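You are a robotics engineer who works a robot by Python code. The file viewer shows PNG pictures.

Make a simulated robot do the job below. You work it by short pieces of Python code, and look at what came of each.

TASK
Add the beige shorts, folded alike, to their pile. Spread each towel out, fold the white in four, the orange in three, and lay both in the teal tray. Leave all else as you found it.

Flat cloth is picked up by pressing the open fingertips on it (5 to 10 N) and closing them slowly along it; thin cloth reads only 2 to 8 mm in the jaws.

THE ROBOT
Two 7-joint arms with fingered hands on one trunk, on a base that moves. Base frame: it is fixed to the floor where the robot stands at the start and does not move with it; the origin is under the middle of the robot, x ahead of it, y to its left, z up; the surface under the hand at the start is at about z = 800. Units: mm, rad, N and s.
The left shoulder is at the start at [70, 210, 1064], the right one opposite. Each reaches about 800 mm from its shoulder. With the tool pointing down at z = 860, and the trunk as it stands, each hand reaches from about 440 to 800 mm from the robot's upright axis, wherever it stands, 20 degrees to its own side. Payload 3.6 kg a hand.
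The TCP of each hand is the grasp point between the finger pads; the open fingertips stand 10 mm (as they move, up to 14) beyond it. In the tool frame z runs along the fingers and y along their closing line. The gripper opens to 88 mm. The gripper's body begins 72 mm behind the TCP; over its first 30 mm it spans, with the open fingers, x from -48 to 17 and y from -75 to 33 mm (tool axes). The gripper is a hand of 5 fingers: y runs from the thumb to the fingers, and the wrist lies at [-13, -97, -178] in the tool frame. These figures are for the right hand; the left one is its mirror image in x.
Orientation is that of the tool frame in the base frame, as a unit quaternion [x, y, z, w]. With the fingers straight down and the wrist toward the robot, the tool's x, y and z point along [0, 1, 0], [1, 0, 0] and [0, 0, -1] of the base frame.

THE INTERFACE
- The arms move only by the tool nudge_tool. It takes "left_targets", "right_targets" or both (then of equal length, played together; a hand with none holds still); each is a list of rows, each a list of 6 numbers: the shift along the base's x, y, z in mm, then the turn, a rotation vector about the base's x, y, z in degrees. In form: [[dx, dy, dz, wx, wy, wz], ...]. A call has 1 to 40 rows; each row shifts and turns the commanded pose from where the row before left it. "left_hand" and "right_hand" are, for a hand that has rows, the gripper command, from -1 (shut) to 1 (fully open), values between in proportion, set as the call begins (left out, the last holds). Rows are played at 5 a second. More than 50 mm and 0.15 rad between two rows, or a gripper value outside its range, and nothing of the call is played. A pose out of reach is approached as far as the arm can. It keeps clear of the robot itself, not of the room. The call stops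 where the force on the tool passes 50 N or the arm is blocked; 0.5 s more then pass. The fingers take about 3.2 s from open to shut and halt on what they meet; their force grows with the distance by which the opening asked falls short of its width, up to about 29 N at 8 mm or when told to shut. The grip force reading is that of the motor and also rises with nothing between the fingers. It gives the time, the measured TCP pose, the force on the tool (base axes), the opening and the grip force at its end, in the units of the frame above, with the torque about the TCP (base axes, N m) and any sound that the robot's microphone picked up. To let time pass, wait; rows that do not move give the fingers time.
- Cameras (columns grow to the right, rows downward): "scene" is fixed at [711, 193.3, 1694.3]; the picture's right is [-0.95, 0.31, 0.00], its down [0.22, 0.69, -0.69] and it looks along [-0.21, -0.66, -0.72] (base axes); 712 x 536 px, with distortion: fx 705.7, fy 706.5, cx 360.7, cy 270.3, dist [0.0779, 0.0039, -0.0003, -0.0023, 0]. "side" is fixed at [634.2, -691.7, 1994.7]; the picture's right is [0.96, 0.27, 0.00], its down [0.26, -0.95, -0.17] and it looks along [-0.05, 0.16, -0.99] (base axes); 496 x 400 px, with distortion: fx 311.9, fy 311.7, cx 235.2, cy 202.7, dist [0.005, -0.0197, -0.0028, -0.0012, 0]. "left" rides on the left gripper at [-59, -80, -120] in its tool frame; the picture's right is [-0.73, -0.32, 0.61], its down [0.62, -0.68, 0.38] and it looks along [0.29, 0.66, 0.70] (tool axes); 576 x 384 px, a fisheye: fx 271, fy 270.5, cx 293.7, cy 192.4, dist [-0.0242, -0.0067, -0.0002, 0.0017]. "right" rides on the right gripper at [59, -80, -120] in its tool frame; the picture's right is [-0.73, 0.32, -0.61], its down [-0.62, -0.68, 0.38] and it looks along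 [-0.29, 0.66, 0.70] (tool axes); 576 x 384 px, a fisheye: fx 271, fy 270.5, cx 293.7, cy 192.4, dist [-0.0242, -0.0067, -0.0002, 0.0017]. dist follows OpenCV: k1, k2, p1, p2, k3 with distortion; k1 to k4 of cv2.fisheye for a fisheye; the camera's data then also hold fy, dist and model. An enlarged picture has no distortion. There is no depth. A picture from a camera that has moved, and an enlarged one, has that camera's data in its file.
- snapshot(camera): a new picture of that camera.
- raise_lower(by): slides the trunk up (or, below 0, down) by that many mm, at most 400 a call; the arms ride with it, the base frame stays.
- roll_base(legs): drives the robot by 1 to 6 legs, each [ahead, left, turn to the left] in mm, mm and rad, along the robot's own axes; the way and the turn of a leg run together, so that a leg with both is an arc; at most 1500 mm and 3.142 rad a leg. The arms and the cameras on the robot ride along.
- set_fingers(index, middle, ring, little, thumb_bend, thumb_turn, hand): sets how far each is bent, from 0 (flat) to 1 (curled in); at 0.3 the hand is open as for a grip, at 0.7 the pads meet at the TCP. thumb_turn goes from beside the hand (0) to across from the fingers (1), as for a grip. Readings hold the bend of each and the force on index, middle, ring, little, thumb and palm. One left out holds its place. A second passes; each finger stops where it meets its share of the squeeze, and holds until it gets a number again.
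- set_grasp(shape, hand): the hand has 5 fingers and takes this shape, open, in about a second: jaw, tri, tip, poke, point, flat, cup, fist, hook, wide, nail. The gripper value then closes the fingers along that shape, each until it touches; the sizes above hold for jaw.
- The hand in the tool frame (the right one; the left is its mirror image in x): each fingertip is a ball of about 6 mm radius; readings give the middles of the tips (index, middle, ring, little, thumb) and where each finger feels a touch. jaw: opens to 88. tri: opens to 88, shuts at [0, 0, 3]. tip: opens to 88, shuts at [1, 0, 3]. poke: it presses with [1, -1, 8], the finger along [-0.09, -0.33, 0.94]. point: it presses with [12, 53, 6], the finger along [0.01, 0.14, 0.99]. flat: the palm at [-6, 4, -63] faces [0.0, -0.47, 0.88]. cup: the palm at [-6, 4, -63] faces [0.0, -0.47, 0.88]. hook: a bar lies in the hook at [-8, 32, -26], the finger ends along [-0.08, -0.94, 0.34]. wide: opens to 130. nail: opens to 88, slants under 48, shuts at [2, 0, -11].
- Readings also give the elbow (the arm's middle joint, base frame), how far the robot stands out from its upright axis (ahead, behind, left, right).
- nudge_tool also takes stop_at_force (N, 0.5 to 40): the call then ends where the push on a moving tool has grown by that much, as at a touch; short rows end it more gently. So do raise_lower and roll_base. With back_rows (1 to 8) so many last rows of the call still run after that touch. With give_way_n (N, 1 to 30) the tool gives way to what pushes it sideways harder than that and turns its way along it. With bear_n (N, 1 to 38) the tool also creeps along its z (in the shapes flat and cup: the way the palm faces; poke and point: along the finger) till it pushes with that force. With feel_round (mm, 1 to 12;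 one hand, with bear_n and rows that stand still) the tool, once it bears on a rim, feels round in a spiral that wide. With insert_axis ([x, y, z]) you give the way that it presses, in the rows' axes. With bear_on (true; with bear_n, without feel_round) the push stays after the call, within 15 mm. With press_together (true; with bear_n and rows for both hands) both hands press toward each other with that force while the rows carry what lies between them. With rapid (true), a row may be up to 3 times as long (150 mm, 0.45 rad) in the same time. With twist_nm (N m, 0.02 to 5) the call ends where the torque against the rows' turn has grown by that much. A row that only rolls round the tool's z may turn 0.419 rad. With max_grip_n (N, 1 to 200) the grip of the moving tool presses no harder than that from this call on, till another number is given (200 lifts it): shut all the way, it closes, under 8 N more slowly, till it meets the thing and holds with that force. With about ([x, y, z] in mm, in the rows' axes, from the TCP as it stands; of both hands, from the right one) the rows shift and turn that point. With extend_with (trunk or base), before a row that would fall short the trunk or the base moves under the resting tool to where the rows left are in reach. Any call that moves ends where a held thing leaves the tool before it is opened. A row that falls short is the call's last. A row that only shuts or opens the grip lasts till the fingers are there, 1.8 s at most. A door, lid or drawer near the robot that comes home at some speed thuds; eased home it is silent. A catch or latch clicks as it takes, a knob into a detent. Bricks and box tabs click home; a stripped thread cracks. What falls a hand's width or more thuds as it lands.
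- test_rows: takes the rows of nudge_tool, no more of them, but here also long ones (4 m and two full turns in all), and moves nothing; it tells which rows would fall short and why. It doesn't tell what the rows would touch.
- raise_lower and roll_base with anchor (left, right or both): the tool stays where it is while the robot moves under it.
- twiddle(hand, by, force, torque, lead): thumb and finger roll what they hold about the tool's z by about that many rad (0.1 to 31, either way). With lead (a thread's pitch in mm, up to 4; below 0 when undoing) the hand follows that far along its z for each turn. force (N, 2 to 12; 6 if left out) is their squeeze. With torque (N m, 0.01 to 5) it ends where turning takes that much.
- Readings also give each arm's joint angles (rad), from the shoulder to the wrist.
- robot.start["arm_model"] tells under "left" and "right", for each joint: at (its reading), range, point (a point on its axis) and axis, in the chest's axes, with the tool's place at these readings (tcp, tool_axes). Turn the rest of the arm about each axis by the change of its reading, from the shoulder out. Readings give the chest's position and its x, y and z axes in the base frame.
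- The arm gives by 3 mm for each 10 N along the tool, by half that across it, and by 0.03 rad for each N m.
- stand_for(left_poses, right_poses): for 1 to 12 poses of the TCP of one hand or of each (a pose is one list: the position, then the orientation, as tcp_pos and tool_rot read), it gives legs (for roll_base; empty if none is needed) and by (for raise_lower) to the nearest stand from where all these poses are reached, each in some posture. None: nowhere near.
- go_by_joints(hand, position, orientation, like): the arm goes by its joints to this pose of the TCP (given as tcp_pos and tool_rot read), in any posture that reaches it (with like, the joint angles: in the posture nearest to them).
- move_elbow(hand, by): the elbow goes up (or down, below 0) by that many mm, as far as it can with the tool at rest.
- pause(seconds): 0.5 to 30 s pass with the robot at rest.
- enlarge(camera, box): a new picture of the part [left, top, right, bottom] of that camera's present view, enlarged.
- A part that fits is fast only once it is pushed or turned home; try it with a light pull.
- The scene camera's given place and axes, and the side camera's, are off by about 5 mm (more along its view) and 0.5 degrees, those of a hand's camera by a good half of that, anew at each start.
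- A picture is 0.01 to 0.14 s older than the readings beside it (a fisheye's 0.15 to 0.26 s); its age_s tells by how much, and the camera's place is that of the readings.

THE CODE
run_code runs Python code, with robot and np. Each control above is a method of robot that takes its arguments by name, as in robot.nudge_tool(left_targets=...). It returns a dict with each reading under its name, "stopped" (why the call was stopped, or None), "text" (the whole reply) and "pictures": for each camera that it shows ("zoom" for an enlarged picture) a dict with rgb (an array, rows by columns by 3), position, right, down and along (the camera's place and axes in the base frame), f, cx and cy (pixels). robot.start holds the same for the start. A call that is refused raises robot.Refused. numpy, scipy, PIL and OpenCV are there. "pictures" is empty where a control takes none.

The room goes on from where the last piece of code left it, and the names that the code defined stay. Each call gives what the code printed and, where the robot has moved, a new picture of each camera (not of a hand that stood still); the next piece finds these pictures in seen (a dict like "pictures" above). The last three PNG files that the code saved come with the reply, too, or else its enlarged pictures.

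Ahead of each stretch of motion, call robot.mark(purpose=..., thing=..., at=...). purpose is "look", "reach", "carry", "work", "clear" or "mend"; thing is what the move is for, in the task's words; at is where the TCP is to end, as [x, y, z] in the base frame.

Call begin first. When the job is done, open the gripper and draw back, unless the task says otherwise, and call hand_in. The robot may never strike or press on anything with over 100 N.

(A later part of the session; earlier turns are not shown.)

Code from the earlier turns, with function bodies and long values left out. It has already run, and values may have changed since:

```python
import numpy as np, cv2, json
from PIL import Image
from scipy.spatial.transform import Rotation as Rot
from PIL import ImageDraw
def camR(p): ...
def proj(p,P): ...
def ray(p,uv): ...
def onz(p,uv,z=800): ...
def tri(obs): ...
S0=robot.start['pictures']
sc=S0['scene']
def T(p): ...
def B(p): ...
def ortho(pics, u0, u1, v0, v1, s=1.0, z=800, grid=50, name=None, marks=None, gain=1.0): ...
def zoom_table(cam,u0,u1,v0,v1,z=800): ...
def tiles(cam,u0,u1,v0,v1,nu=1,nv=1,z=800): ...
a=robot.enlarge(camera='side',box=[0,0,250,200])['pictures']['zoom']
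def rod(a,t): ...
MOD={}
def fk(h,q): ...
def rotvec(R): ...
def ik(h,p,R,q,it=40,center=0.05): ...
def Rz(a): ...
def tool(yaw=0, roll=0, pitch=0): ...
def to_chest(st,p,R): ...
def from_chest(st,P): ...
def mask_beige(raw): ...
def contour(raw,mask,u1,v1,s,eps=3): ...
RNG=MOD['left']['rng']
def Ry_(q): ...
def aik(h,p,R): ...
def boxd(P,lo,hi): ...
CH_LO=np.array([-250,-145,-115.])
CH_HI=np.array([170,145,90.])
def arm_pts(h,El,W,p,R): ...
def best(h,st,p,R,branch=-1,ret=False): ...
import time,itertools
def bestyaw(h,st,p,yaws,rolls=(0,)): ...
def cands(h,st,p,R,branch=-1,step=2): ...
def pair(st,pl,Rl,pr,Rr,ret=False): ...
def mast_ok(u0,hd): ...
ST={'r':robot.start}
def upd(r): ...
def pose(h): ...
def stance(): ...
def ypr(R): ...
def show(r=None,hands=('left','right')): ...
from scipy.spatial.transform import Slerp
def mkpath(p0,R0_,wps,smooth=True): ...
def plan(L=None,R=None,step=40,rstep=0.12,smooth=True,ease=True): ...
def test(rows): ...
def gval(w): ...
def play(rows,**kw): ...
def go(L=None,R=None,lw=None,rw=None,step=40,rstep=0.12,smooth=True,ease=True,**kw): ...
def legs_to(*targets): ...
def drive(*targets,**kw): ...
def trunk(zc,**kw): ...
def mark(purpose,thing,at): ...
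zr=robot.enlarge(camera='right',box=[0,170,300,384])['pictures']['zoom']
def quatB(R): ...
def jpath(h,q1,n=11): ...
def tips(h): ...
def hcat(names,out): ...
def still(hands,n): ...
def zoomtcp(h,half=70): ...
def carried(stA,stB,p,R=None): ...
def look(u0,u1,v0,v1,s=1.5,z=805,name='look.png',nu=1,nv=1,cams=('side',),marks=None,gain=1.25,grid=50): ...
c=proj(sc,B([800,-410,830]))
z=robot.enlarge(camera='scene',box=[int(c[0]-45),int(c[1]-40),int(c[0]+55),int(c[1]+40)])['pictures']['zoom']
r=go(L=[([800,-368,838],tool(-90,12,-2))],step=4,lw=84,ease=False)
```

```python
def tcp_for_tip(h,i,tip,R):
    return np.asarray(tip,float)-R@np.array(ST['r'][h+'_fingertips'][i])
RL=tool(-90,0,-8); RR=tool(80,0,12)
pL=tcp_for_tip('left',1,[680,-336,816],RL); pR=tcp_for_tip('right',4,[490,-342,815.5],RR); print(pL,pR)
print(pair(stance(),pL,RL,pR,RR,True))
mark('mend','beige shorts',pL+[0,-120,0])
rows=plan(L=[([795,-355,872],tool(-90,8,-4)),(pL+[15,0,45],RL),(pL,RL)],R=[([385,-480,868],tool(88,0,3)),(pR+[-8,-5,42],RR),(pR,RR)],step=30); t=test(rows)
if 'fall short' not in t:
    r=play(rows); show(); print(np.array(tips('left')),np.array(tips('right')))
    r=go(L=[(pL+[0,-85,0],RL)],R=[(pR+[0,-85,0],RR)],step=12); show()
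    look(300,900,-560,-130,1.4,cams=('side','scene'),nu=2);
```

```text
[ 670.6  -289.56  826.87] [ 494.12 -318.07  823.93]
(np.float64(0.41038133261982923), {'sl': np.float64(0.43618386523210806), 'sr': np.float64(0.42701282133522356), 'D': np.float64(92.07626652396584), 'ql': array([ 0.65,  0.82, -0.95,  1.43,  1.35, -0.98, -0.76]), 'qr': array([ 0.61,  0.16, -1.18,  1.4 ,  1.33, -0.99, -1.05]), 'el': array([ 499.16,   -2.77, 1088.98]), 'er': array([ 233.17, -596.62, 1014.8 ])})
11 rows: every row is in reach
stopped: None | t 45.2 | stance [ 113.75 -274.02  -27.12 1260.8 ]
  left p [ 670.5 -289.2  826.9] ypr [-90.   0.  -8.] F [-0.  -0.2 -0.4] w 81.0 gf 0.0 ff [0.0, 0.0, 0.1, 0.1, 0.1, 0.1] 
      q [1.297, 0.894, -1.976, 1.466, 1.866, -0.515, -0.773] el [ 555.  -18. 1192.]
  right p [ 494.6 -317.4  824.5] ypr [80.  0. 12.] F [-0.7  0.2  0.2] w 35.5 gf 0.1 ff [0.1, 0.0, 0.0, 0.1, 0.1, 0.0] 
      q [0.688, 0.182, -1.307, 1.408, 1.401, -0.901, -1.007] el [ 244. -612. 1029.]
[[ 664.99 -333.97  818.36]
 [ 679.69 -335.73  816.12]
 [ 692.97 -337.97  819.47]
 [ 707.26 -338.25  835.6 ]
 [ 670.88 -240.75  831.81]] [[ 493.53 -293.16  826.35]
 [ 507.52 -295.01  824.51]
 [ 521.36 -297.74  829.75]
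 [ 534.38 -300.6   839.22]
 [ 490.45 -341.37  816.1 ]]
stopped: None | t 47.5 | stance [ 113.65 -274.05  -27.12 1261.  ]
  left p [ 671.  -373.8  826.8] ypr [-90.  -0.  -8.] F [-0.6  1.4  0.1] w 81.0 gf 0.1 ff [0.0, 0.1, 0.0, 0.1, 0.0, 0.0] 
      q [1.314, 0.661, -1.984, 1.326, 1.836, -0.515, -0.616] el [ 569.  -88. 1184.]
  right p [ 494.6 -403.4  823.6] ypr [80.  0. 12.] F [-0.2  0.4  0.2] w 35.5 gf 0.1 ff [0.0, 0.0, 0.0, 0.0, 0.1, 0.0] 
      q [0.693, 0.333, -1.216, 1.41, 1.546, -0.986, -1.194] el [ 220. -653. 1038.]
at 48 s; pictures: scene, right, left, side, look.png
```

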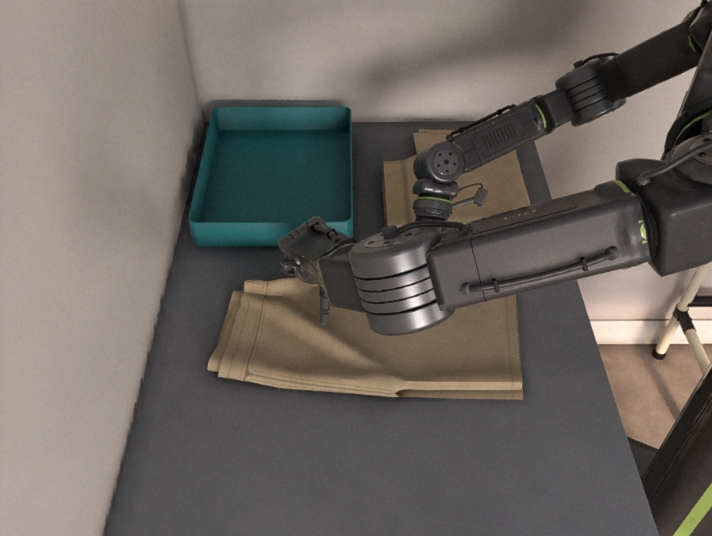

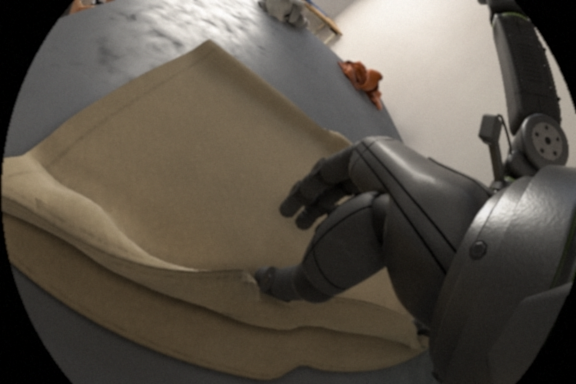

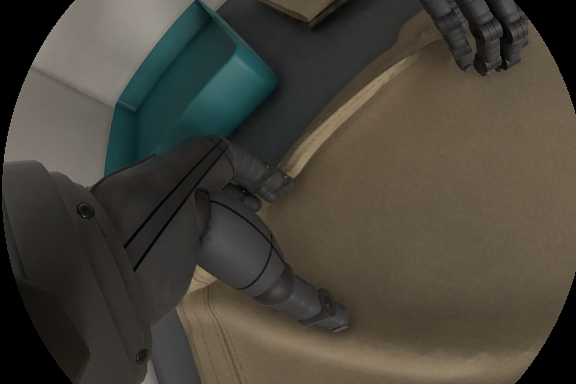

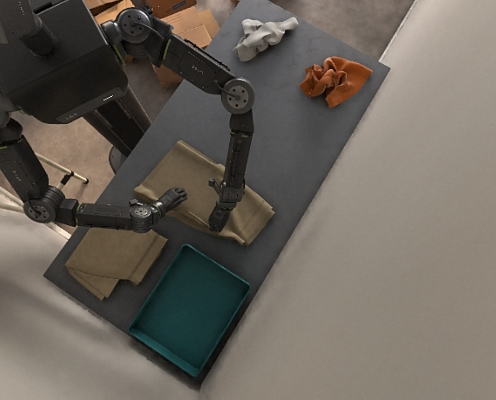

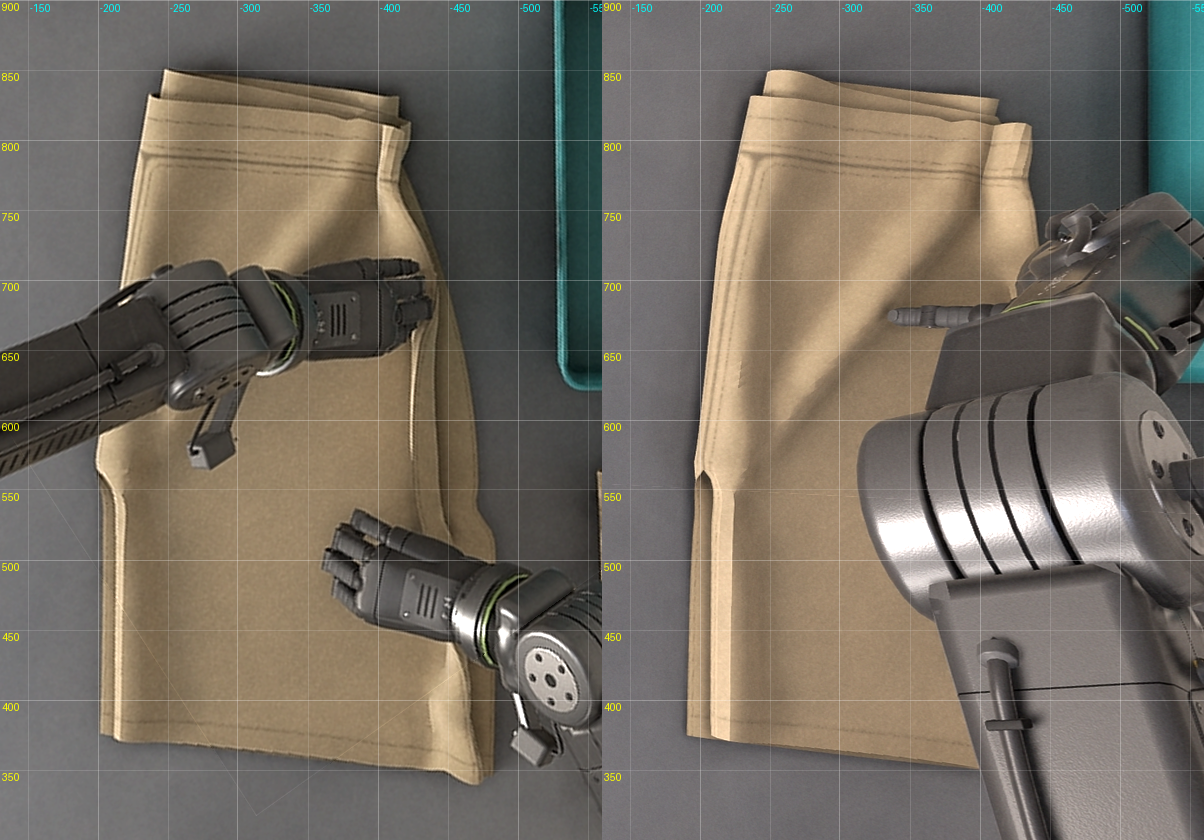

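```python
r=go(L=[([671,-400,828],RL),([671,-418,838],RL),([660,-410,890],tool(-80,0,-4))],R=[([494,-432,825],RR),([494,-452,835],RR),([470,-470,890],tool(70,0,8))],step=12); show()
look(300,900,-560,-130,1.4,cams=('side','scene'),nu=2);
```

```text
stopped: None | t 50.8 | stance [ 113.75 -274.02  -27.12 1257.7 ]
  left p [ 659.7 -410.2  889.8] ypr [-80.   0.  -4.] F [ 0.  -0.4 -0.9] w 80.8 gf 0.1 ff [0.1, 0.0, 0.0, 0.0, 0.1, 0.0] 
      q [1.56, 0.653, -2.157, 1.545, 1.609, -0.405, -0.054] el [ 579.  -93. 1239.]
  right p [ 469.5 -470.3  890.2] ypr [70. -0.  8.] F [-1.1  0.4  0.1] w 35.5 gf 0.1 ff [0.0, 0.0, 0.1, 0.0, 0.0, 0.0] 
      q [0.75, 0.613, -1.175, 1.782, 1.464, -0.981, -0.841] el [ 176. -720. 1071.]
at 51 s; pictures: scene, right, left, side, look.png
```

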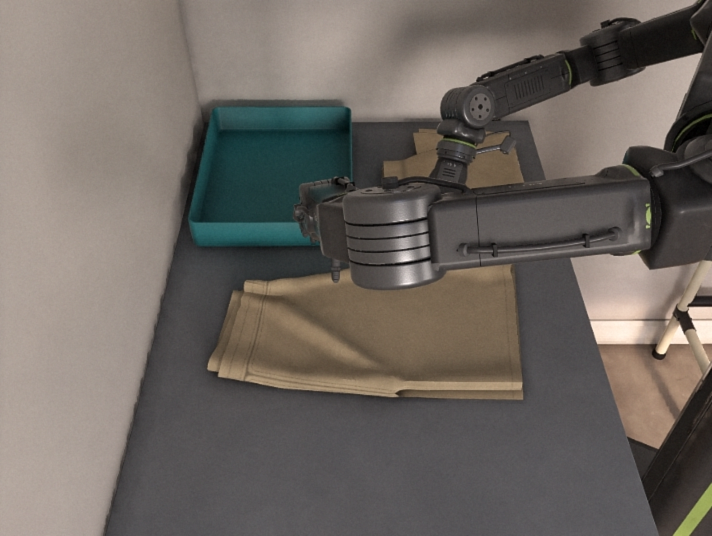

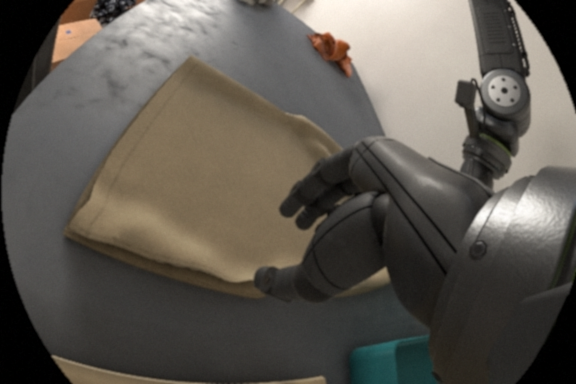

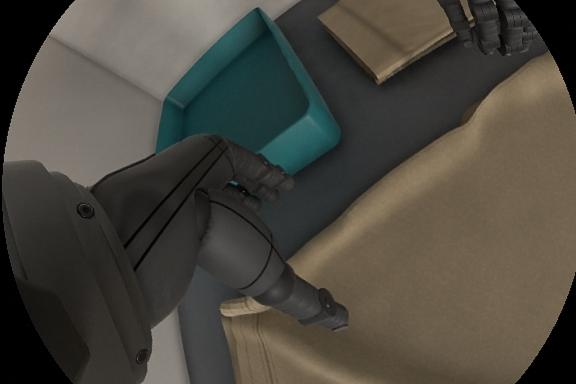

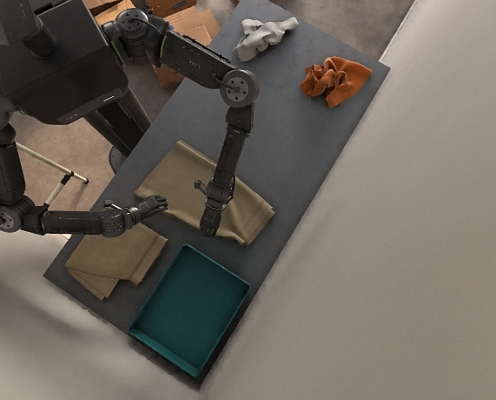

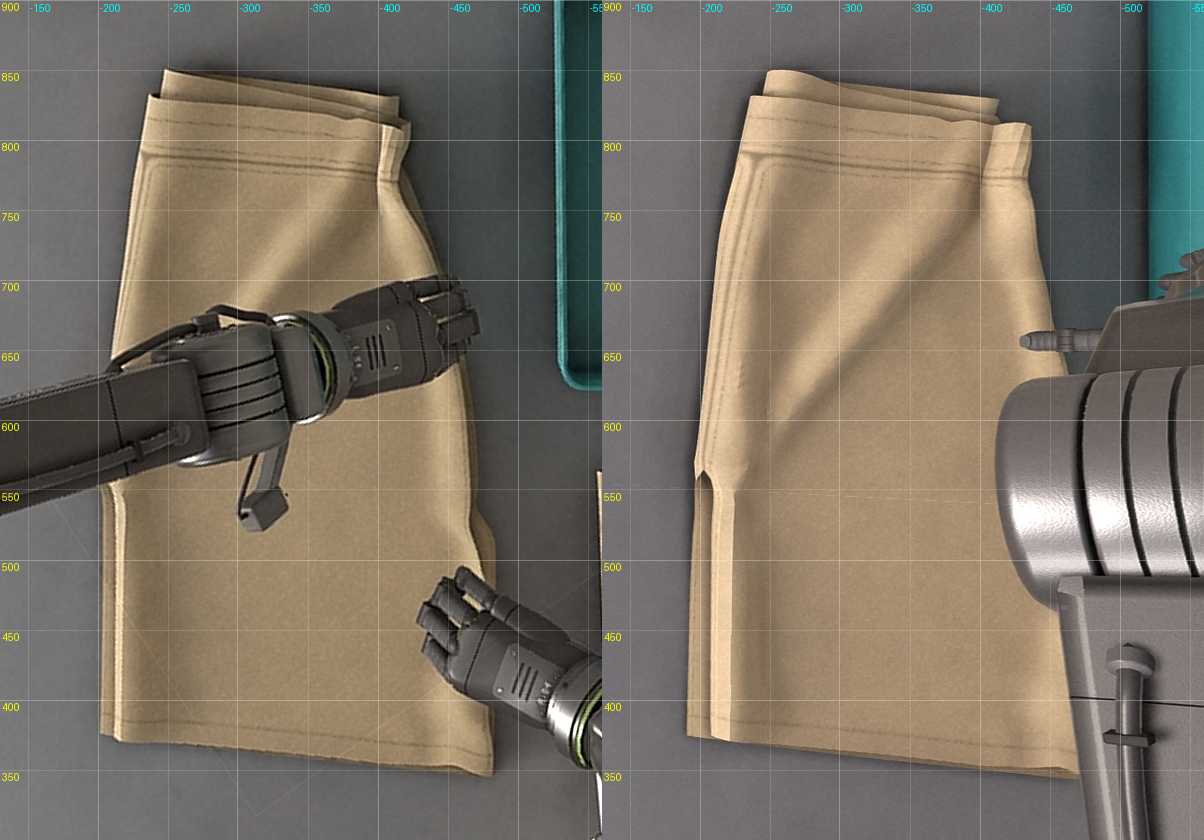

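```python
def track(h,q,poses,k0=0.0):
    m=MOD[h]; q=np.array(q,float); lo,hi=m['rng'][:,0],m['rng'][:,1]; out=[]
    for p,R in poses:
        for it in range(6):
            P,Rr,pts,axs=fk(h,q); e=np.r_[(p-P)/300,rotvec(R@Rr.T)]
            J=np.vstack([np.cross(axs,P-pts).T/300,axs.T]); w=np.ones(7)
            for _ in range(3):
                Jw=J*w; Ji=Jw.T@np.linalg.inv(Jw@Jw.T+1e-4*np.eye(6)); dq=w*(Ji@e)
                if it==0 and k0: dq+=w*((np.eye(7)-Ji@Jw)@(-k0*(q-(lo+hi)/2)/((hi-lo)/2)**2))
                bad=((q<=lo+1e-6)&(dq<0))|((q>=hi-1e-6)&(dq>0))
                if not (bad&(w>0)).any(): break
                w[bad]=0
            q=np.clip(q+dq,lo,hi)
        P,Rr,pts,_=fk(h,q); out.append((q.copy(),np.linalg.norm(p-P),pts))
    return out
data=[('right',[0.855,0.356,-1.306,2.115,1.508,-1.159,-0.679],[0.548,0.637,-1.218,1.798,1.744,-1.026,-1.391],9),
('left',[2.389,0.147,-2.044,1.356,1.854,-1.182,1.11],[1.124,1.145,-1.768,1.302,2.222,-0.377,-1.286],18),
('right',[0.689,0.782,-1.3,1.859,1.487,-1.082,-1.204],[0.688,0.182,-1.307,1.408,1.401,-0.901,-1.007],11),
('left',[1.176,0.546,-1.682,0.791,2.094,-0.613,-1.262],[1.297,0.894,-1.976,1.466,1.866,-0.515,-0.773],11),
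('right',[0.52,-0.072,-1.632,1.616,0.881,-1.093,-0.634],[0.857,0.354,-1.306,2.115,1.508,-1.161,-0.679],13)]
for h,qa,qb,n in data:
    Pa,Ra,_,_=fk(h,np.array(qa)); Pb,Rb,ptb,_=fk(h,np.array(qb)); sl=Slerp([0,1],Rot.from_matrix([Ra,Rb]))
    ps=[(Pa+(Pb-Pa)*s,sl(s).as_matrix()) for s in np.linspace(0,1,n+1)[1:]]
    print(h,[(k,np.round(track(h,qa,ps,k)[-1][2][3]-ptb[3])) for k in (0,0.02,0.1)])
def cands2(h,st,p,R): return cands(h,st,p,R)
res=[]
for hd in (10,0,-10,-20,-30):
  for u0 in (-60,-20,20,60):
    for zc in (1260,1320,1380):
      for v0 in (-300,-350,-400,-450):
        st=(u0,v0,hd,zc)
        s=[pair(st,[u,-607,z],tool(0,0,pt),[u,-795,z],tool(0,0,pt)) for u,z,pt in ((570,1080,0),(440,950,10),(325,845,20))]
        g=pair(st,[574,-245,810],tool(-7),[550,-432,810],tool(-7))
        res.append((min(s+[g]),st,s,g))
res.sort(reverse=True)
for r in res[:24]: print(np.round(r[0],2),r[1],np.array(r[2]),round(r[3],2))
```

```text
right [(0, array([ 2., -1.,  2.])), (0.02, array([ 5., -2.,  4.])), (0.1, array([11., -4., 11.]))]
left [(0, array([ 5., -1.,  7.])), (0.02, array([ 5., -1.,  6.])), (0.1, array([ 3., -0.,  3.]))]
right [(0, array([-0.,  0., -0.])), (0.02, array([ 1., -0.,  1.])), (0.1, array([ 7., -2.,  6.]))]
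left [(0, array([ 0., -0.,  0.])), (0.02, array([-3.,  1., -5.])), (0.1, array([-15.,   5., -23.]))]
right [(0, array([-18.,   9., -23.])), (0.02, array([-12.,   5., -15.])), (0.1, array([ 7., -3., 10.]))]
0.05 (60, -450, 0, 1380) [0.05 0.05 0.05] 0.05
0.05 (20, -450, 0, 1380) [0.05 0.05 0.05] 0.05
0.05 (-20, -450, 0, 1320) [0.05 0.05 0.05] 0.05
0.05 (-20, -450, 0, 1260) [0.05 0.05 0.05] 0.05
0.05 (-60, -450, 0, 1260) [0.05 0.05 0.05] 0.05
0.05 (60, -400, -10, 1380) [0.05 0.05 0.05] 0.05
0.05 (60, -400, -20, 1380) [0.05 0.05 0.05] 0.05
0.05 (20, -400, -10, 1380) [0.05 0.05 0.05] 0.05
0.05 (20, -400, -10, 1320) [0.05 0.05 0.05] 0.05
0.05 (20, -400, -10, 1260) [0.05 0.05 0.05] 0.05
0.05 (20, -400, -20, 1320) [0.05 0.05 0.05] 0.05
0.05 (20, -400, -20, 1260) [0.05 0.05 0.05] 0.05
0.05 (-20, -400, -10, 1320) [0.05 0.05 0.05] 0.05
0.05 (-20, -400, -10, 1260) [0.05 0.05 0.05] 0.05
0.05 (-60, -400, -10, 1260) [0.05 0.05 0.05] 0.05
0.05 (-20, -400, -20, 1260) [0.05 0.05 0.05] 0.05
0.05 (60, -400, -30, 1260) [0.05 0.05 0.05] 0.05
0.04 (60, -400, -30, 1320) [0.05 0.04 0.05] 0.05
0.04 (20, -450, 0, 1320) [0.05 0.04 0.05] 0.05
0.04 (-20, -450, -10, 1260) [0.04 0.05 0.05] 0.05
0.04 (60, -450, 0, 1320) [0.05 0.04 0.05] 0.05
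0.03 (60, -400, -20, 1320) [0.05 0.03 0.05] 0.05
0.03 (60, -450, 10, 1380) [0.03 0.05 0.05] 0.05
0.03 (60, -400, -20, 1260) [0.03 0.05 0.05] 0.05
at 51 s; pictures: none, as the robot has not moved
```

```python
stK=(128.51,38.7,-42.13,0)
def ortho_base(pic,st,z,name):
    xs=np.arange(400,-400,-1.5); ys=np.arange(400,-400,-1.5); X,Y=np.meshgrid(xs,ys,indexing='ij')
    P=B(from_chest((st[0],st[1],st[2],0),np.stack([X,Y,np.full_like(X,z)],-1)))
    uv=proj(pic,P).astype(np.float32); im=Image.fromarray(np.clip(cv2.remap(pic['rgb'],uv[...,0],uv[...,1],cv2.INTER_CUBIC)*1.5,0,255).astype(np.uint8)); d=ImageDraw.Draw(im,'RGBA')
    for g in range(-400,401,100):
        k=(400-g)/1.5; d.line([(0,k),(534,k)],fill=(255,255,255,80)); d.line([(k,0),(k,534)],fill=(255,255,255,80)); d.text((2,k),str(g)); d.text((k,2),str(g))
    im.save(name)
ortho_base(zr,stK,200,'a.png'); ortho_base(a,(0,-2,17.4),200,'b.png'); ortho_base(robot.snapshot(camera='side')['pictures']['side'],stance(),200,'c.png'); hcat(['a.png','b.png','c.png'],'ab.png')
```

```text
at 51 s; pictures: ab.png
```

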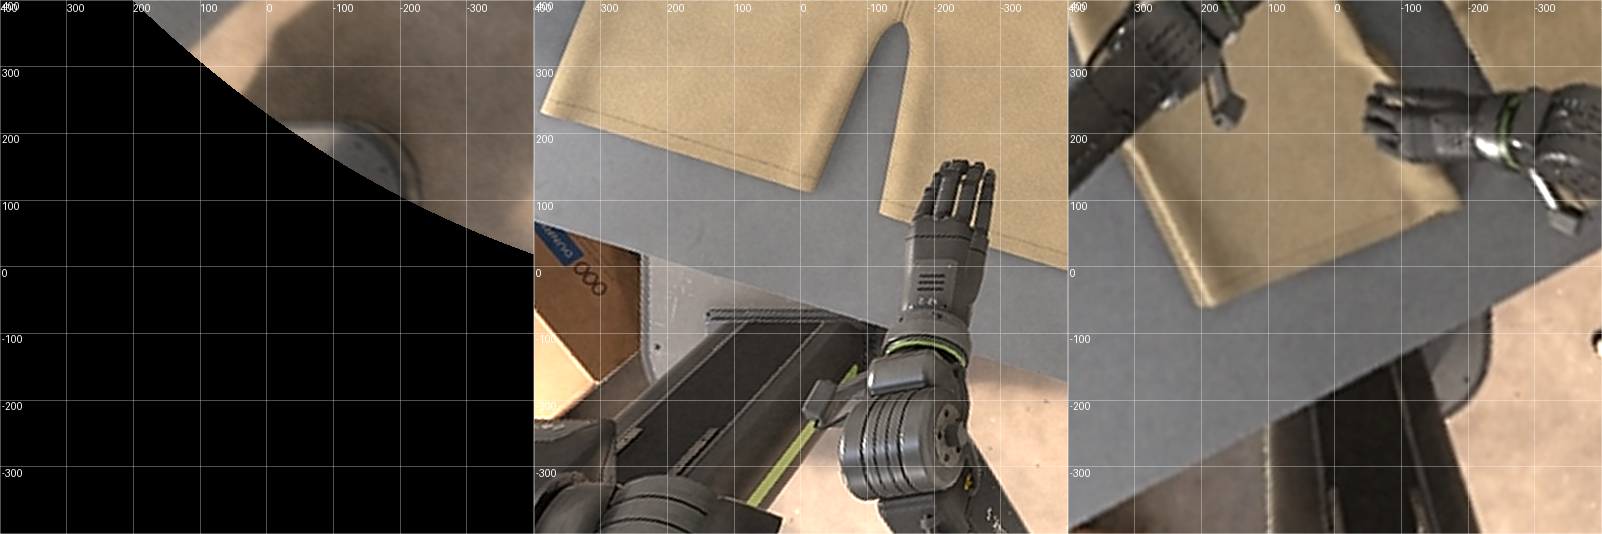

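```python
def dense(p0,R0_,wps,step=30,rstep=0.1):
    out=[]; p=np.asarray(p0,float); R=R0_
    for w in wps:
        p1=np.asarray(w[0],float); R1=w[1] if w[1] is not None else R
        n=w[2] if len(w)>2 else 8; sl=Slerp([0,1],Rot.from_matrix([R,R1]))
        out+=[(p+(p1-p)*s,sl(s).as_matrix()) for s in np.linspace(0,1,n+1)[1:]]; p,R=p1,R1
    return out
def sim(st,qs,L=None,R=None,verbose=True):
    out={}; summ={}
    for h,w in (('left',L),('right',R)):
        if not w: continue
        P,Rr,_,_=fk(h,np.array(qs[h])); p0=from_chest(st,P); R0_=Rz(st[2])@Rr
        ps=[to_chest(st,p,R_) for p,R_ in dense(p0,R0_,w)]
        tr=track(h,qs[h],ps,0.01); Q=np.array([t[0] for t in tr]); err=max(t[1] for t in tr)
        El=np.array([t[2][3] for t in tr]); W=np.array([t[2][5] for t in tr])
        pts=[]
        for (p,R_),e,w_ in zip(ps,El,W):
            f,hn=arm_pts(h,e[None],w_,p,R_); pts.append(np.vstack([f[0],hn]))
        pts=np.array(pts); mg=np.minimum(Q-RNG[:,0],RNG[:,1]-Q); Et=from_chest(st,El); pt=from_chest(st,pts.reshape(-1,3)).reshape(pts.shape)
        summ[h]=dict(err=round(err,1),mg=round(mg.min(),2),j=int(mg.min(0).argmin()+1),q4min=round(Q[:,3].min(),2),chest=round(boxd(pts,CH_LO,CH_HI).min()-58),vmin=round(pt[:,:6,1].min()),vmax=round(pt[:,:6,1].max()),zmin=round(pt[:,:6,2].min()),el=np.round(Et[-1]),q=Q[-1]); out[h]=pts
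    if len(out)==2 and len(out['left'])==len(out['right']):
        rad=np.r_[[60,50,50,50,50,55],[55,45,45,45,25,25]]
        summ['gap']=round((np.linalg.norm(out['left'][:,:,None]-out['right'][:,None],axis=-1)-rad[:,None]-rad[None]).min())
    if verbose:
        for k,v in summ.items(): print('  ',k,{a:(b.tolist() if isinstance(b,np.ndarray) and a=='el' else (np.round(b,2).tolist())) for a,b in v.items()} if isinstance(v,dict) else v)
    return summ
def qnow(): return {h:np.array(ST['r'][h+'_joint angles']) for h in ('left','right')}
GL=np.array([575,-238,811.]); GR=np.array([549,-437,811.])
for stP in ((40,-410,-10,1320),(30,-380,-15,1300),(20,-400,-10,1260),(60,-400,-15,1360),(30,-430,-5,1320)):
    stA=stance(); stA2=stA[:3]+(stP[3],)
    # poses to take before the roll so that the hands arrive over the grips
    pre=[(carried(stP,stA2,G+[0,0,110]),tool(y+stA[2]-stP[2])) for G,y in ((GL,-12),(GR,-2))]
    print(stP,pre[0][0],pre[1][0])
    s=sim(stA2,qnow(),[pre[0]+(14,)],[pre[1]+(14,)],verbose=False)
    q={h:s[h]['q'] for h in ('left','right')}
    s=sim(stP,q,[(GL,None),([570,-260,1080],None),([570,-600,1080],tool(-5)),([325,-600,845],tool(-5,0,20))],[(GR,None),([550,-459,1080],None),([570,-800,1080],tool(5)),([325,-800,845],tool(5,0,20))])
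```

```text
(40, -410, -10, 1320) [ 675.68 -267.12  921.  ] [ 592.25 -449.65  921.  ]
   left {'err': 40.5, 'mg': 0.0, 'j': 2, 'q4min': 1.39, 'chest': 76, 'vmin': -579, 'vmax': 25, 'zmin': 980, 'el': [358.0, -389.0, 1185.0], 'q': [1.14, -0.4, -2.49, 1.41, 0.47, -1.41, 2.53]}
   right {'err': 0.0, 'mg': 0.01, 'j': 6, 'q4min': 1.13, 'chest': 104, 'vmin': -930, 'vmax': -446, 'zmin': 979, 'el': [49.0, -920.0, 1226.0], 'q': [0.25, 1.34, -1.42, 1.84, -1.23, -0.59, 2.41]}
   gap 46
(30, -380, -15, 1300) [ 676.42 -249.61  921.  ] [ 609.22 -438.71  921.  ]
   left {'err': 38.2, 'mg': 0.0, 'j': 2, 'q4min': 1.34, 'chest': 82, 'vmin': -579, 'vmax': 36, 'zmin': 986, 'el': [361.0, -391.0, 1193.0], 'q': [1.25, -0.4, -2.46, 1.44, 0.6, -1.41, 2.55]}
   right {'err': 0.0, 'mg': 0.0, 'j': 6, 'q4min': 1.12, 'chest': 100, 'vmin': -900, 'vmax': -446, 'zmin': 979, 'el': [-48.0, -861.0, 1166.0], 'q': [-0.33, 1.16, -0.5, 1.81, -1.03, -0.15, 1.98]}
   gap 46
(20, -400, -10, 1260) [ 691.85 -282.57  921.  ] [ 608.42 -465.1   921.  ]
   left {'err': 38.0, 'mg': 0.0, 'j': 2, 'q4min': 1.28, 'chest': 65, 'vmin': -579, 'vmax': 24, 'zmin': 989, 'el': [364.0, -386.0, 1198.0], 'q': [1.42, -0.4, -2.41, 1.63, 0.64, -1.41, 2.55]}
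   right {'err': 0.0, 'mg': 0.0, 'j': 6, 'q4min': 1.29, 'chest': 114, 'vmin': -924, 'vmax': -446, 'zmin': 979, 'el': [26.0, -921.0, 1213.0], 'q': [0.55, 1.48, -1.61, 2.0, -1.06, -0.53, 2.32]}
   gap 46
(60, -400, -15, 1360) [ 651.28 -223.75  921.  ] [ 584.08 -412.86  921.  ]
   left {'err': 43.9, 'mg': 0.0, 'j': 2, 'q4min': 1.17, 'chest': 67, 'vmin': -579, 'vmax': 32, 'zmin': 968, 'el': [345.0, -398.0, 1176.0], 'q': [0.93, -0.4, -2.51, 1.17, 0.4, -1.41, 2.52]}
   right {'err': 0.0, 'mg': 0.03, 'j': 6, 'q4min': 0.95, 'chest': 98, 'vmin': -918, 'vmax': -446, 'zmin': 979, 'el': [18.0, -887.0, 1218.0], 'q': [0.03, 1.17, -1.12, 1.66, -1.47, -0.43, 2.5]}
   gap 46
(30, -430, -5, 1320) [ 690.93 -301.36  921.  ] [ 591.92 -475.93  921.  ]
   left {'err': 37.0, 'mg': 0.0, 'j': 2, 'q4min': 1.32, 'chest': 74, 'vmin': -579, 'vmax': 10, 'zmin': 978, 'el': [342.0, -381.0, 1180.0], 'q': [1.12, -0.4, -2.49, 1.42, 0.4, -1.41, 2.48]}
   right {'err': 0.0, 'mg': 0.0, 'j': 6, 'q4min': 1.13, 'chest': 106, 'vmin': -948, 'vmax': -446, 'zmin': 979, 'el': [92.0, -940.0, 1236.0], 'q': [0.48, 1.36, -1.76, 1.89, -1.16, -0.77, 2.43]}
   gap 46
at 51 s; pictures: none, as the robot has not moved
```

```python
def score(s):
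    l,r=s['left'],s['right']
    return min(l['mg'],r['mg'],(l['chest'])/200,(r['chest'])/200,(r['vmin']+925-65)/200,0.5-l['err']/10,0.5-r['err']/10,l['q4min']-0.4,r['q4min']-0.4)
res=[]; t0=time.time()
for stP in itertools.product((10,50),(-400,-460),(-25,-10,5),(1260,1340)):
    stA=stance(); stA2=stA[:3]+(stP[3],)
    pre=[(carried(stP,stA2,G+[0,0,110]),tool(y+stA[2]-stP[2],0,10)) for G,y in ((GL,-12),(GR,-2))]
    s=sim(stA2,qnow(),[pre[0]+(8,)],[pre[1]+(8,)],verbose=False)
    q={h:s[h]['q'] for h in ('left','right')}
    for pm,pe in ((45,30),(60,40)):
        s=sim(stP,q,[(GL,tool(-12),3),([570,-260,1070],tool(-12,0,pm),5),([570,-600,1070],tool(-8,0,pm),5),([330,-600,850],tool(-8,0,pe),5)],[(GR,tool(-2),3),([550,-459,1070],tool(-2,0,pm),5),([570,-800,1070],tool(0,0,pm),5),([330,-800,850],tool(0,0,pe),5)],verbose=False)
        res.append((score(s),stP,pm,pe,s))
res.sort(key=lambda x:-x[0]); print(time.time()-t0)
for r in res[:10]:
    print(round(r[0],2),r[1:4],r[4]['gap'])
    for h in ('left','right'): print('    ',{a:np.round(b,2).tolist() for a,b in r[4][h].items()})
```

```text
3.314276695251465
0.0 ((10, -400, -25, 1260), 60, 40) 47
     {'err': 0.0, 'mg': 0.0, 'j': 6, 'q4min': 1.55, 'chest': 106, 'vmin': -561, 'vmax': 31, 'zmin': 924, 'el': [141.0, -270.0, 954.0], 'q': [-0.06, -0.04, -1.11, 1.55, -1.41, -1.41, 1.54]}
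     {'err': 0.0, 'mg': 0.09, 'j': 2, 'q4min': 0.86, 'chest': 73, 'vmin': -840, 'vmax': -446, 'zmin': 924, 'el': [-132.0, -761.0, 1014.0], 'q': [-0.29, 0.64, -0.21, 1.79, -1.05, 0.13, 1.56]}
0.0 ((10, -400, -10, 1340), 60, 40) 47
     {'err': 0.0, 'mg': 0.0, 'j': 6, 'q4min': 1.02, 'chest': 98, 'vmin': -561, 'vmax': 31, 'zmin': 924, 'el': [153.0, -297.0, 1049.0], 'q': [0.18, -0.18, -1.51, 1.02, -1.21, -1.41, 1.89]}
     {'err': 0.0, 'mg': 0.22, 'j': 7, 'q4min': 0.87, 'chest': 94, 'vmin': -859, 'vmax': -446, 'zmin': 924, 'el': [-32.0, -853.0, 1156.0], 'q': [-0.29, 0.98, -0.7, 1.53, -1.89, -0.68, 2.78]}
0.0 ((10, -400, 5, 1260), 60, 40) 47
     {'err': 0.0, 'mg': 0.0, 'j': 6, 'q4min': 1.23, 'chest': 79, 'vmin': -561, 'vmax': 41, 'zmin': 924, 'el': [136.0, -273.0, 975.0], 'q': [0.24, -0.22, -1.68, 1.29, -1.08, -1.41, 1.62]}
     {'err': 0.0, 'mg': 0.09, 'j': 6, 'q4min': 1.52, 'chest': 81, 'vmin': -831, 'vmax': -446, 'zmin': 924, 'el': [-99.0, -695.0, 1041.0], 'q': [-0.83, 0.2, 0.56, 1.88, -0.8, 0.39, 1.26]}
0.0 ((50, -400, -25, 1340), 45, 30) 47
     {'err': 0.0, 'mg': 0.0, 'j': 6, 'q4min': 1.33, 'chest': 94, 'vmin': -563, 'vmax': 26, 'zmin': 956, 'el': [175.0, -283.0, 1036.0], 'q': [-0.05, -0.08, -1.16, 1.33, -1.27, -1.41, 1.7]}
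     {'err': 0.0, 'mg': 0.07, 'j': 2, 'q4min': 0.72, 'chest': 75, 'vmin': -851, 'vmax': -446, 'zmin': 956, 'el': [-93.0, -777.0, 1103.0], 'q': [-0.28, 0.71, -0.37, 1.64, -0.46, 0.09, 1.0]}
0.0 ((50, -400, 5, 1260), 45, 30) 47
     {'err': 0.0, 'mg': 0.0, 'j': 6, 'q4min': 1.42, 'chest': 51, 'vmin': -563, 'vmax': 59, 'zmin': 956, 'el': [141.0, -272.0, 968.0], 'q': [0.11, -0.21, -1.6, 1.42, -1.03, -1.41, 1.44]}
     {'err': 0.0, 'mg': 0.0, 'j': 1, 'q4min': 1.67, 'chest': 36, 'vmin': -835, 'vmax': -446, 'zmin': 953, 'el': [-76.0, -783.0, 1130.0], 'q': [-1.15, 0.52, 0.41, 2.0, 0.47, 0.17, 0.22]}
0.0 ((50, -400, 5, 1260), 60, 40) 47
     {'err': 0.0, 'mg': 0.0, 'j': 6, 'q4min': 1.32, 'chest': 77, 'vmin': -561, 'vmax': 54, 'zmin': 924, 'el': [138.0, -272.0, 967.0], 'q': [0.11, -0.21, -1.66, 1.32, -1.22, -1.41, 1.59]}
     {'err': 0.0, 'mg': 0.15, 'j': 1, 'q4min': 1.67, 'chest': 57, 'vmin': -813, 'vmax': -446, 'zmin': 924, 'el': [-86.0, -718.0, 1082.0], 'q': [-1.0, 0.27, 0.5, 1.89, -0.27, 0.4, 0.8]}
0.0 ((50, -460, 5, 1260), 45, 30) 47
     {'err': 0.0, 'mg': 0.0, 'j': 6, 'q4min': 1.53, 'chest': 47, 'vmin': -563, 'vmax': 30, 'zmin': 955, 'el': [135.0, -272.0, 955.0], 'q': [0.11, -0.01, -1.57, 1.66, -1.04, -1.41, 1.39]}
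     {'err': 0.0, 'mg': 0.06, 'j': 1, 'q4min': 1.55, 'chest': 35, 'vmin': -858, 'vmax': -446, 'zmin': 953, 'el': [-94.0, -795.0, 1105.0], 'q': [-1.09, 0.34, 0.34, 2.13, 0.3, 0.05, 0.21]}
0.0 ((50, -460, 5, 1260), 60, 40) 47
     {'err': 0.0, 'mg': 0.0, 'j': 6, 'q4min': 1.53, 'chest': 79, 'vmin': -561, 'vmax': 23, 'zmin': 924, 'el': [136.0, -270.0, 955.0], 'q': [0.11, -0.0, -1.64, 1.57, -1.23, -1.41, 1.54]}
     {'err': 0.0, 'mg': 0.07, 'j': 2, 'q4min': 1.55, 'chest': 59, 'vmin': -851, 'vmax': -446, 'zmin': 924, 'el': [-98.0, -734.0, 1073.0], 'q': [-0.99, 0.13, 0.42, 2.01, -0.43, 0.33, 0.81]}
-0.01 ((10, -400, -10, 1340), 45, 30) 47
     {'err': 0.0, 'mg': 0.0, 'j': 6, 'q4min': 1.18, 'chest': 99, 'vmin': -563, 'vmax': 41, 'zmin': 956, 'el': [170.0, -286.0, 1048.0], 'q': [0.23, -0.14, -1.51, 1.18, -0.97, -1.41, 1.75]}
     {'err': 0.0, 'mg': 0.29, 'j': 2, 'q4min': 0.87, 'chest': 94, 'vmin': -863, 'vmax': -446, 'zmin': 956, 'el': [-91.0, -762.0, 1103.0], 'q': [-0.53, 0.57, 0.02, 1.66, -0.73, 0.13, 1.23]}
-0.05 ((50, -400, -25, 1340), 60, 40) 47
     {'err': 0.0, 'mg': 0.0, 'j': 6, 'q4min': 1.17, 'chest': 119, 'vmin': -561, 'vmax': 24, 'zmin': 924, 'el': [161.0, -293.0, 1040.0], 'q': [-0.09, -0.14, -1.14, 1.17, -1.52, -1.41, 1.85]}
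     {'err': 0.0, 'mg': 0.07, 'j': 2, 'q4min': 0.72, 'chest': 75, 'vmin': -870, 'vmax': -446, 'zmin': 924, 'el': [-25.0, -862.0, 1159.0], 'q': [0.28, 1.0, -1.37, 1.51, -1.78, -0.72, 2.74]}
at 51 s; pictures: none, as the robot has not moved
```

```python
def base_clear(st):
    u,v,hd=st[:3]; M=Rz(hd)
    cs=np.array([[a,b,0] for a in (-120,120) for b in (-125,125)])@M.T+[u,v,0]
    d=[np.linalg.norm(cs[:,:2]-p,axis=1).min()-110-15 for p in ([-261,-590],[320,-875],[320,495])]
    d.append(cs[:,1].min()-110+912)
    mast=np.array([[-270,-110,0],[-270,110,0],[-270,0,0]])@M.T+[u,v,0]
    d.append(boxd(mast,np.array([-1100,-930,-1.]),np.array([-250,-545,1.])).min())
    d.append(mast_ok(u,hd))
    # carton: near corner (-212,215), side toward (-20,550)
    seg=np.array([[-212,215]])+np.linspace(0,1,12)[:,None]*np.array([[192,335]])
    d.append(np.linalg.norm(cs[:,None,:2]-seg[None],axis=2).min()-110)
    return min(d)
def evalP(x,verbose=False):
    stP=tuple(x[:4]); pm,pe,yl,yr=x[4:8]
    stA=stance(); stA2=stA[:3]+(stP[3],)
    pre=[(carried(stP,stA2,G+[0,0,110]),tool(y+stA[2]-stP[2],0,10)) for G,y in ((GL,-12),(GR,-2))]
    s=sim(stA2,qnow(),[pre[0]+(6,)],[pre[1]+(6,)],verbose=False)
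    q={h:s[h]['q'] for h in ('left','right')}
    s=sim(stP,q,[(GL,tool(-12),2),([570,-300,1060],tool(-12,0,pm),4),([570,-600,1060],tool(yl,0,pm),4),([330,-600,850],tool(yl,0,pe),4)],[(GR,tool(-2),2),([550,-499,1060],tool(-2,0,pm),4),([570,-800,1060],tool(yr,0,pm),4),([330,-800,850],tool(yr,0,pe),4)],verbose=verbose)
    return min(score(s),base_clear(stP)/200,s['gap']/150)
def search(f,x0,sig,lo,hi,n=40,it=10,seed=0):
    rg=np.random.default_rng(seed); mu=np.array(x0,float); sg=np.array(sig,float); bx,bs=mu,f(mu)
    for i in range(it):
        X=np.clip(mu+sg*rg.normal(size=(n,len(mu))),lo,hi); S=np.array([f(x) for x in X]); o=np.argsort(-S)[:max(4,n//5)]
        if S[o[0]]>bs: bx,bs=X[o[0]],S[o[0]]
        mu=X[o].mean(0); sg=0.5*sg+0.55*X[o].std(0)
    return bx,bs
t0=time.time()
bx,bs=search(evalP,[20,-460,-5,1300,50,30,-15,0],[40,60,15,50,10,8,8,8],[-60,-600,-40,1200,30,15,-25,-15],[120,-300,25,1400,70,40,0,15],n=40,it=10)
print(bx,bs,base_clear(bx),time.time()-t0); evalP(bx,True)
```

```text
[  17.91 -373.45   -5.3  1366.98   49.48   22.36  -23.66   -4.85] 0.25 55.31622427844849 24.72992444038391
   left {'err': 0.0, 'mg': 0.25, 'j': 2, 'q4min': 1.14, 'chest': 96, 'vmin': -525, 'vmax': 14, 'zmin': 978, 'el': [203.0, -254.0, 1088.0], 'q': [0.37, -0.15, -1.68, 1.14, -0.7, -1.15, 1.67]}
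   right {'err': 0.0, 'mg': 0.41, 'j': 2, 'q4min': 0.95, 'chest': 109, 'vmin': -805, 'vmax': -446, 'zmin': 978, 'el': [-64.0, -757.0, 1146.0], 'q': [-0.59, 0.63, 0.04, 1.61, -1.07, 0.02, 1.7]}
   gap 47
at 51 s; pictures: none, as the robot has not moved
```

```python
stP=(18,-375,-5,1365)
mark('reach','beige shorts',GL)
r=trunk(1365); r=drive(stP[:3]); show()
Lw=[([575,-245,905],tool(-25)),(GL+[0,0,28],tool(-11))]; Rw=[([500,-445,905],tool(30)),(GR+[0,0,28],tool(-3))]
s=sim(stance(),qnow(),Lw,Rw)
rows=plan(Lw,Rw); t=test(rows)
if 'fall short' not in t and s['gap']>10:
    r=play(rows,left_hand=gval(76),right_hand=gval(76)); show()
    look(320,880,-540,-160,1.4,cams=('side','scene'),nu=2,marks=tips('left')+tips('right'));
```

```text
stopped: None | t 55.0 | stance [  16.12 -380.49   -5.17 1367.3 ]
  left p [ 575.5 -297.7  997.1] ypr [-58.  -0.  -4.] F [-0.2  0.4 -0.6] w 80.8 gf 0.0 ff [0.0, 0.0, 0.0, 0.1, 0.0, 0.0] 
      q [1.55, 0.651, -2.15, 1.539, 1.607, -0.407, -0.059] el [ 381.  -35. 1346.]
  right p [ 421.4 -424.6  997.2] ypr [92. -0.  8.] F [-1.  -0.1 -0.1] w 35.5 gf 0.1 ff [0.1, 0.1, 0.1, 0.0, 0.0, 0.0] 
      q [0.754, 0.614, -1.185, 1.777, 1.468, -0.97, -0.848] el [ 243. -766. 1181.]
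   left {'err': 0.0, 'mg': 0.35, 'j': 3, 'q4min': 1.26, 'chest': 192, 'vmin': -213, 'vmax': -12, 'zmin': 1017, 'el': [323.0, -41.0, 1198.0], 'q': [0.9, 0.62, -1.7, 1.26, 0.32, -0.59, 1.34]}
   right {'err': 0.0, 'mg': 0.46, 'j': 2, 'q4min': 1.08, 'chest': 112, 'vmin': -766, 'vmax': -445, 'zmin': 1017, 'el': [222.0, -605.0, 1103.0], 'q': [0.47, 0.06, -0.9, 1.08, -0.1, -0.91, 0.93]}
   gap 44
16 rows: every row is in reach
stopped: None | t 58.9 | stance [  16.12 -380.49   -5.17 1368.2 ]
  left p [ 573.8 -238.   839. ] ypr [-11.  -0.   0.] F [-0.2  0.7 -0.7] w 77.5 gf 0.0 ff [0.1, 0.0, 0.0, 0.0, 0.0, 0.0] 
      q [0.871, 0.641, -1.667, 1.306, 0.279, -0.611, 1.351] el [ 322.  -36. 1197.]
  right p [ 548.8 -436.9  839.1] ypr [-3. -0. -0.] F [0.  0.2 0.4] w 77.8 gf 0.1 ff [0.1, 0.1, 0.0, 0.0, 0.1, 0.0] 
      q [0.445, 0.056, -0.867, 1.114, -0.122, -0.925, 0.899] el [ 218. -605. 1099.]
at 59 s; pictures: scene, right, left, side, look.png
```

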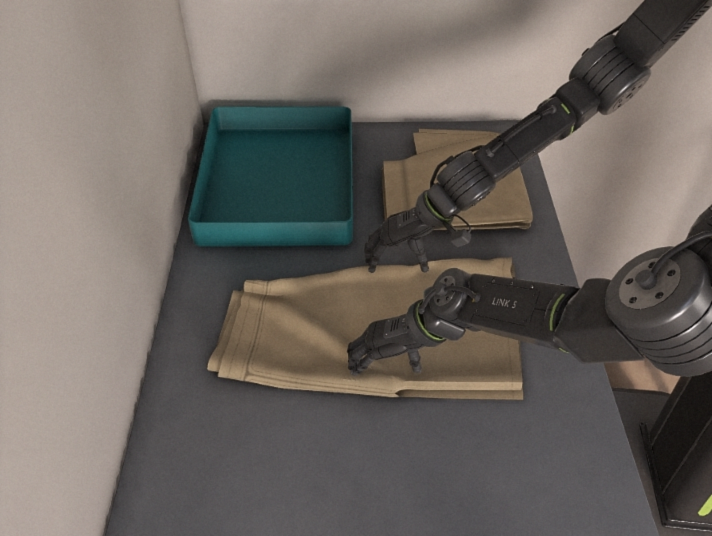

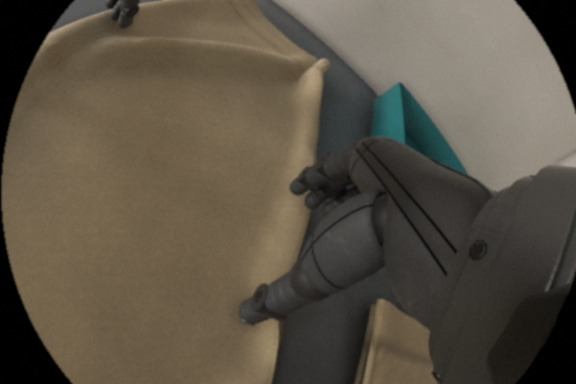

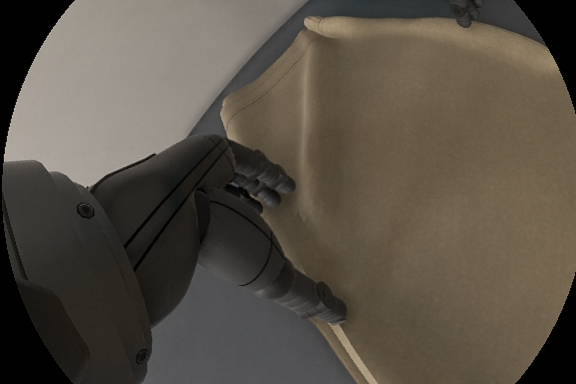

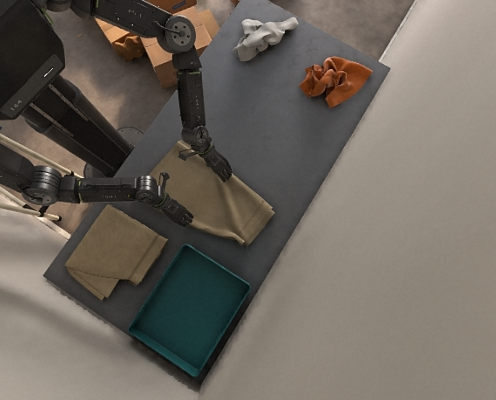

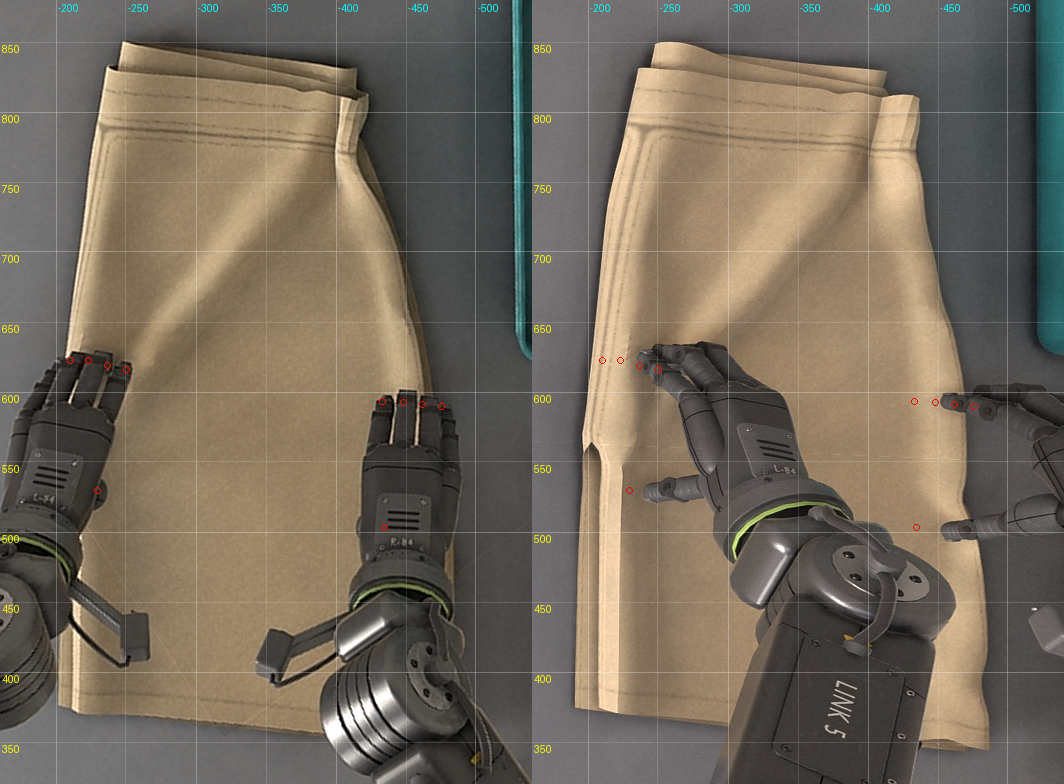

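```python
r=go(L=[([574,-242,819],tool(-9))],R=[([549,-438,819],tool(-4))],step=12)
r=play(still(('left','right'),5),bear_n=9); show()
r=play(still(('left','right'),14),bear_n=9,left_hand=-1,right_hand=-1); show()
print(r['left_fingertips'],r['right_fingertips'])
mark('carry','beige shorts',[330,-700,850])
r=go(L=[([574,-242,870],tool(-9,0,5))],R=[([549,-438,870],tool(-4,0,5))],step=14); show()
zoomtcp('left',90);zoomtcp('right',90);hcat(['left_z.png','right_z.png'],'ab.png')
def zoomat(cam,P,hw=60,hh=50,name='zz.png',gain=1.35):
    p=S0[cam]; c=proj(p,B(P)); h,w=p['rgb'].shape[:2]
    z=robot.enlarge(camera=cam,box=[int(max(0,c[0]-hw)),int(max(0,c[1]-hh)),int(min(w,c[0]+hw)),int(min(h,c[1]+hh))])['pictures']['zoom']
    Image.fromarray(np.clip(z['rgb']*gain,0,255).astype(np.uint8)).save(name); return z
zoomat('scene',[560,-330,830],130,100,'a.png'); zoomat('side',[560,-380,830],60,55,'b.png'); hcat(['a.png','b.png'],'cd.png')
```

```text
stopped: None | t 61.6 | stance [  16.12 -380.49   -5.17 1368.3 ]
  left p [ 573.8 -242.3  812.7] ypr [-9.  0.  1.] F [-0.5  1.6  7.1] w 73.8 gf 0.1 ff [0.0, 0.0, 0.0, 0.1, 0.1, 0.0] 
      q [0.812, 0.56, -1.635, 1.171, 0.223, -0.579, 1.391] el [ 319.  -57. 1178.]
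  right p [ 549.  -437.9  812.5] ypr [-4. -0.  1.] F [-1.8 -1.4  8.5] w 73.8 gf 0.1 ff [0.0, 0.0, 0.0, 0.0, 0.0, 0.0] 
      q [0.452, 0.007, -0.864, 0.955, -0.195, -0.815, 0.965] el [ 220. -589. 1101.]
stopped: None | t 68.4 | stance [  16.12 -380.49   -5.17 1368.3 ]
  left p [ 574.3 -243.6  815.8] ypr [-9. -0.  0.] F [-0.8 -1.1  9.6] w 0.0 gf 29.0 ff [0.0, 0.1, 0.0, 0.1, 0.0, 0.1] 
      q [0.82, 0.564, -1.635, 1.18, 0.246, -0.585, 1.374] el [ 319.  -56. 1179.]
  right p [ 549.2 -436.4  814.8] ypr [-4.  0.  1.] F [1.2 3.  9.1] w 0.0 gf 29.7 ff [0.0, 0.0, 0.0, 0.0, 0.0, 0.1] 
      q [0.452, 0.007, -0.862, 0.963, -0.187, -0.82, 0.958] el [ 221. -590. 1101.]
[[-5.3, -0.3, 3.8], [8.2, -0.6, 2.9], [24.1, -0.9, 0.8], [35.8, 31.1, -10.1], [-0.9, -16.5, 1.6]] [[5.5, 1.6, 3.2], [-9.7, 1.8, 3.9], [-22.3, -1.1, -0.2], [-36.2, 32.8, -9.9], [1.2, -14.1, 3.1]]
stopped: None | t 69.9 | stance [  16.12 -380.49   -5.17 1368.2 ]
  left p [ 573.8 -240.8  865.7] ypr [-9. -0.  5.] F [-0.8 -1.6 -1.1] w 0.0 gf 29.1 ff [0.0, 0.1, 0.0, 0.0, 0.1, 0.0] 
      q [0.819, 0.698, -1.567, 1.443, 0.138, -0.709, 1.419] el [ 309.  -19. 1195.]
  right p [ 548.3 -439.9  865.6] ypr [-4. -0.  5.] F [ 0.4  3.5 -0.3] w 0.0 gf 29.0 ff [0.1, 0.1, 0.0, 0.0, 0.0, 0.0] 
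      q [0.389, 0.091, -0.845, 1.267, -0.222, -0.976, 0.941] el [ 202. -614. 1091.]
at 70 s; pictures: scene, right, left, side, ab.png, cd.png
```

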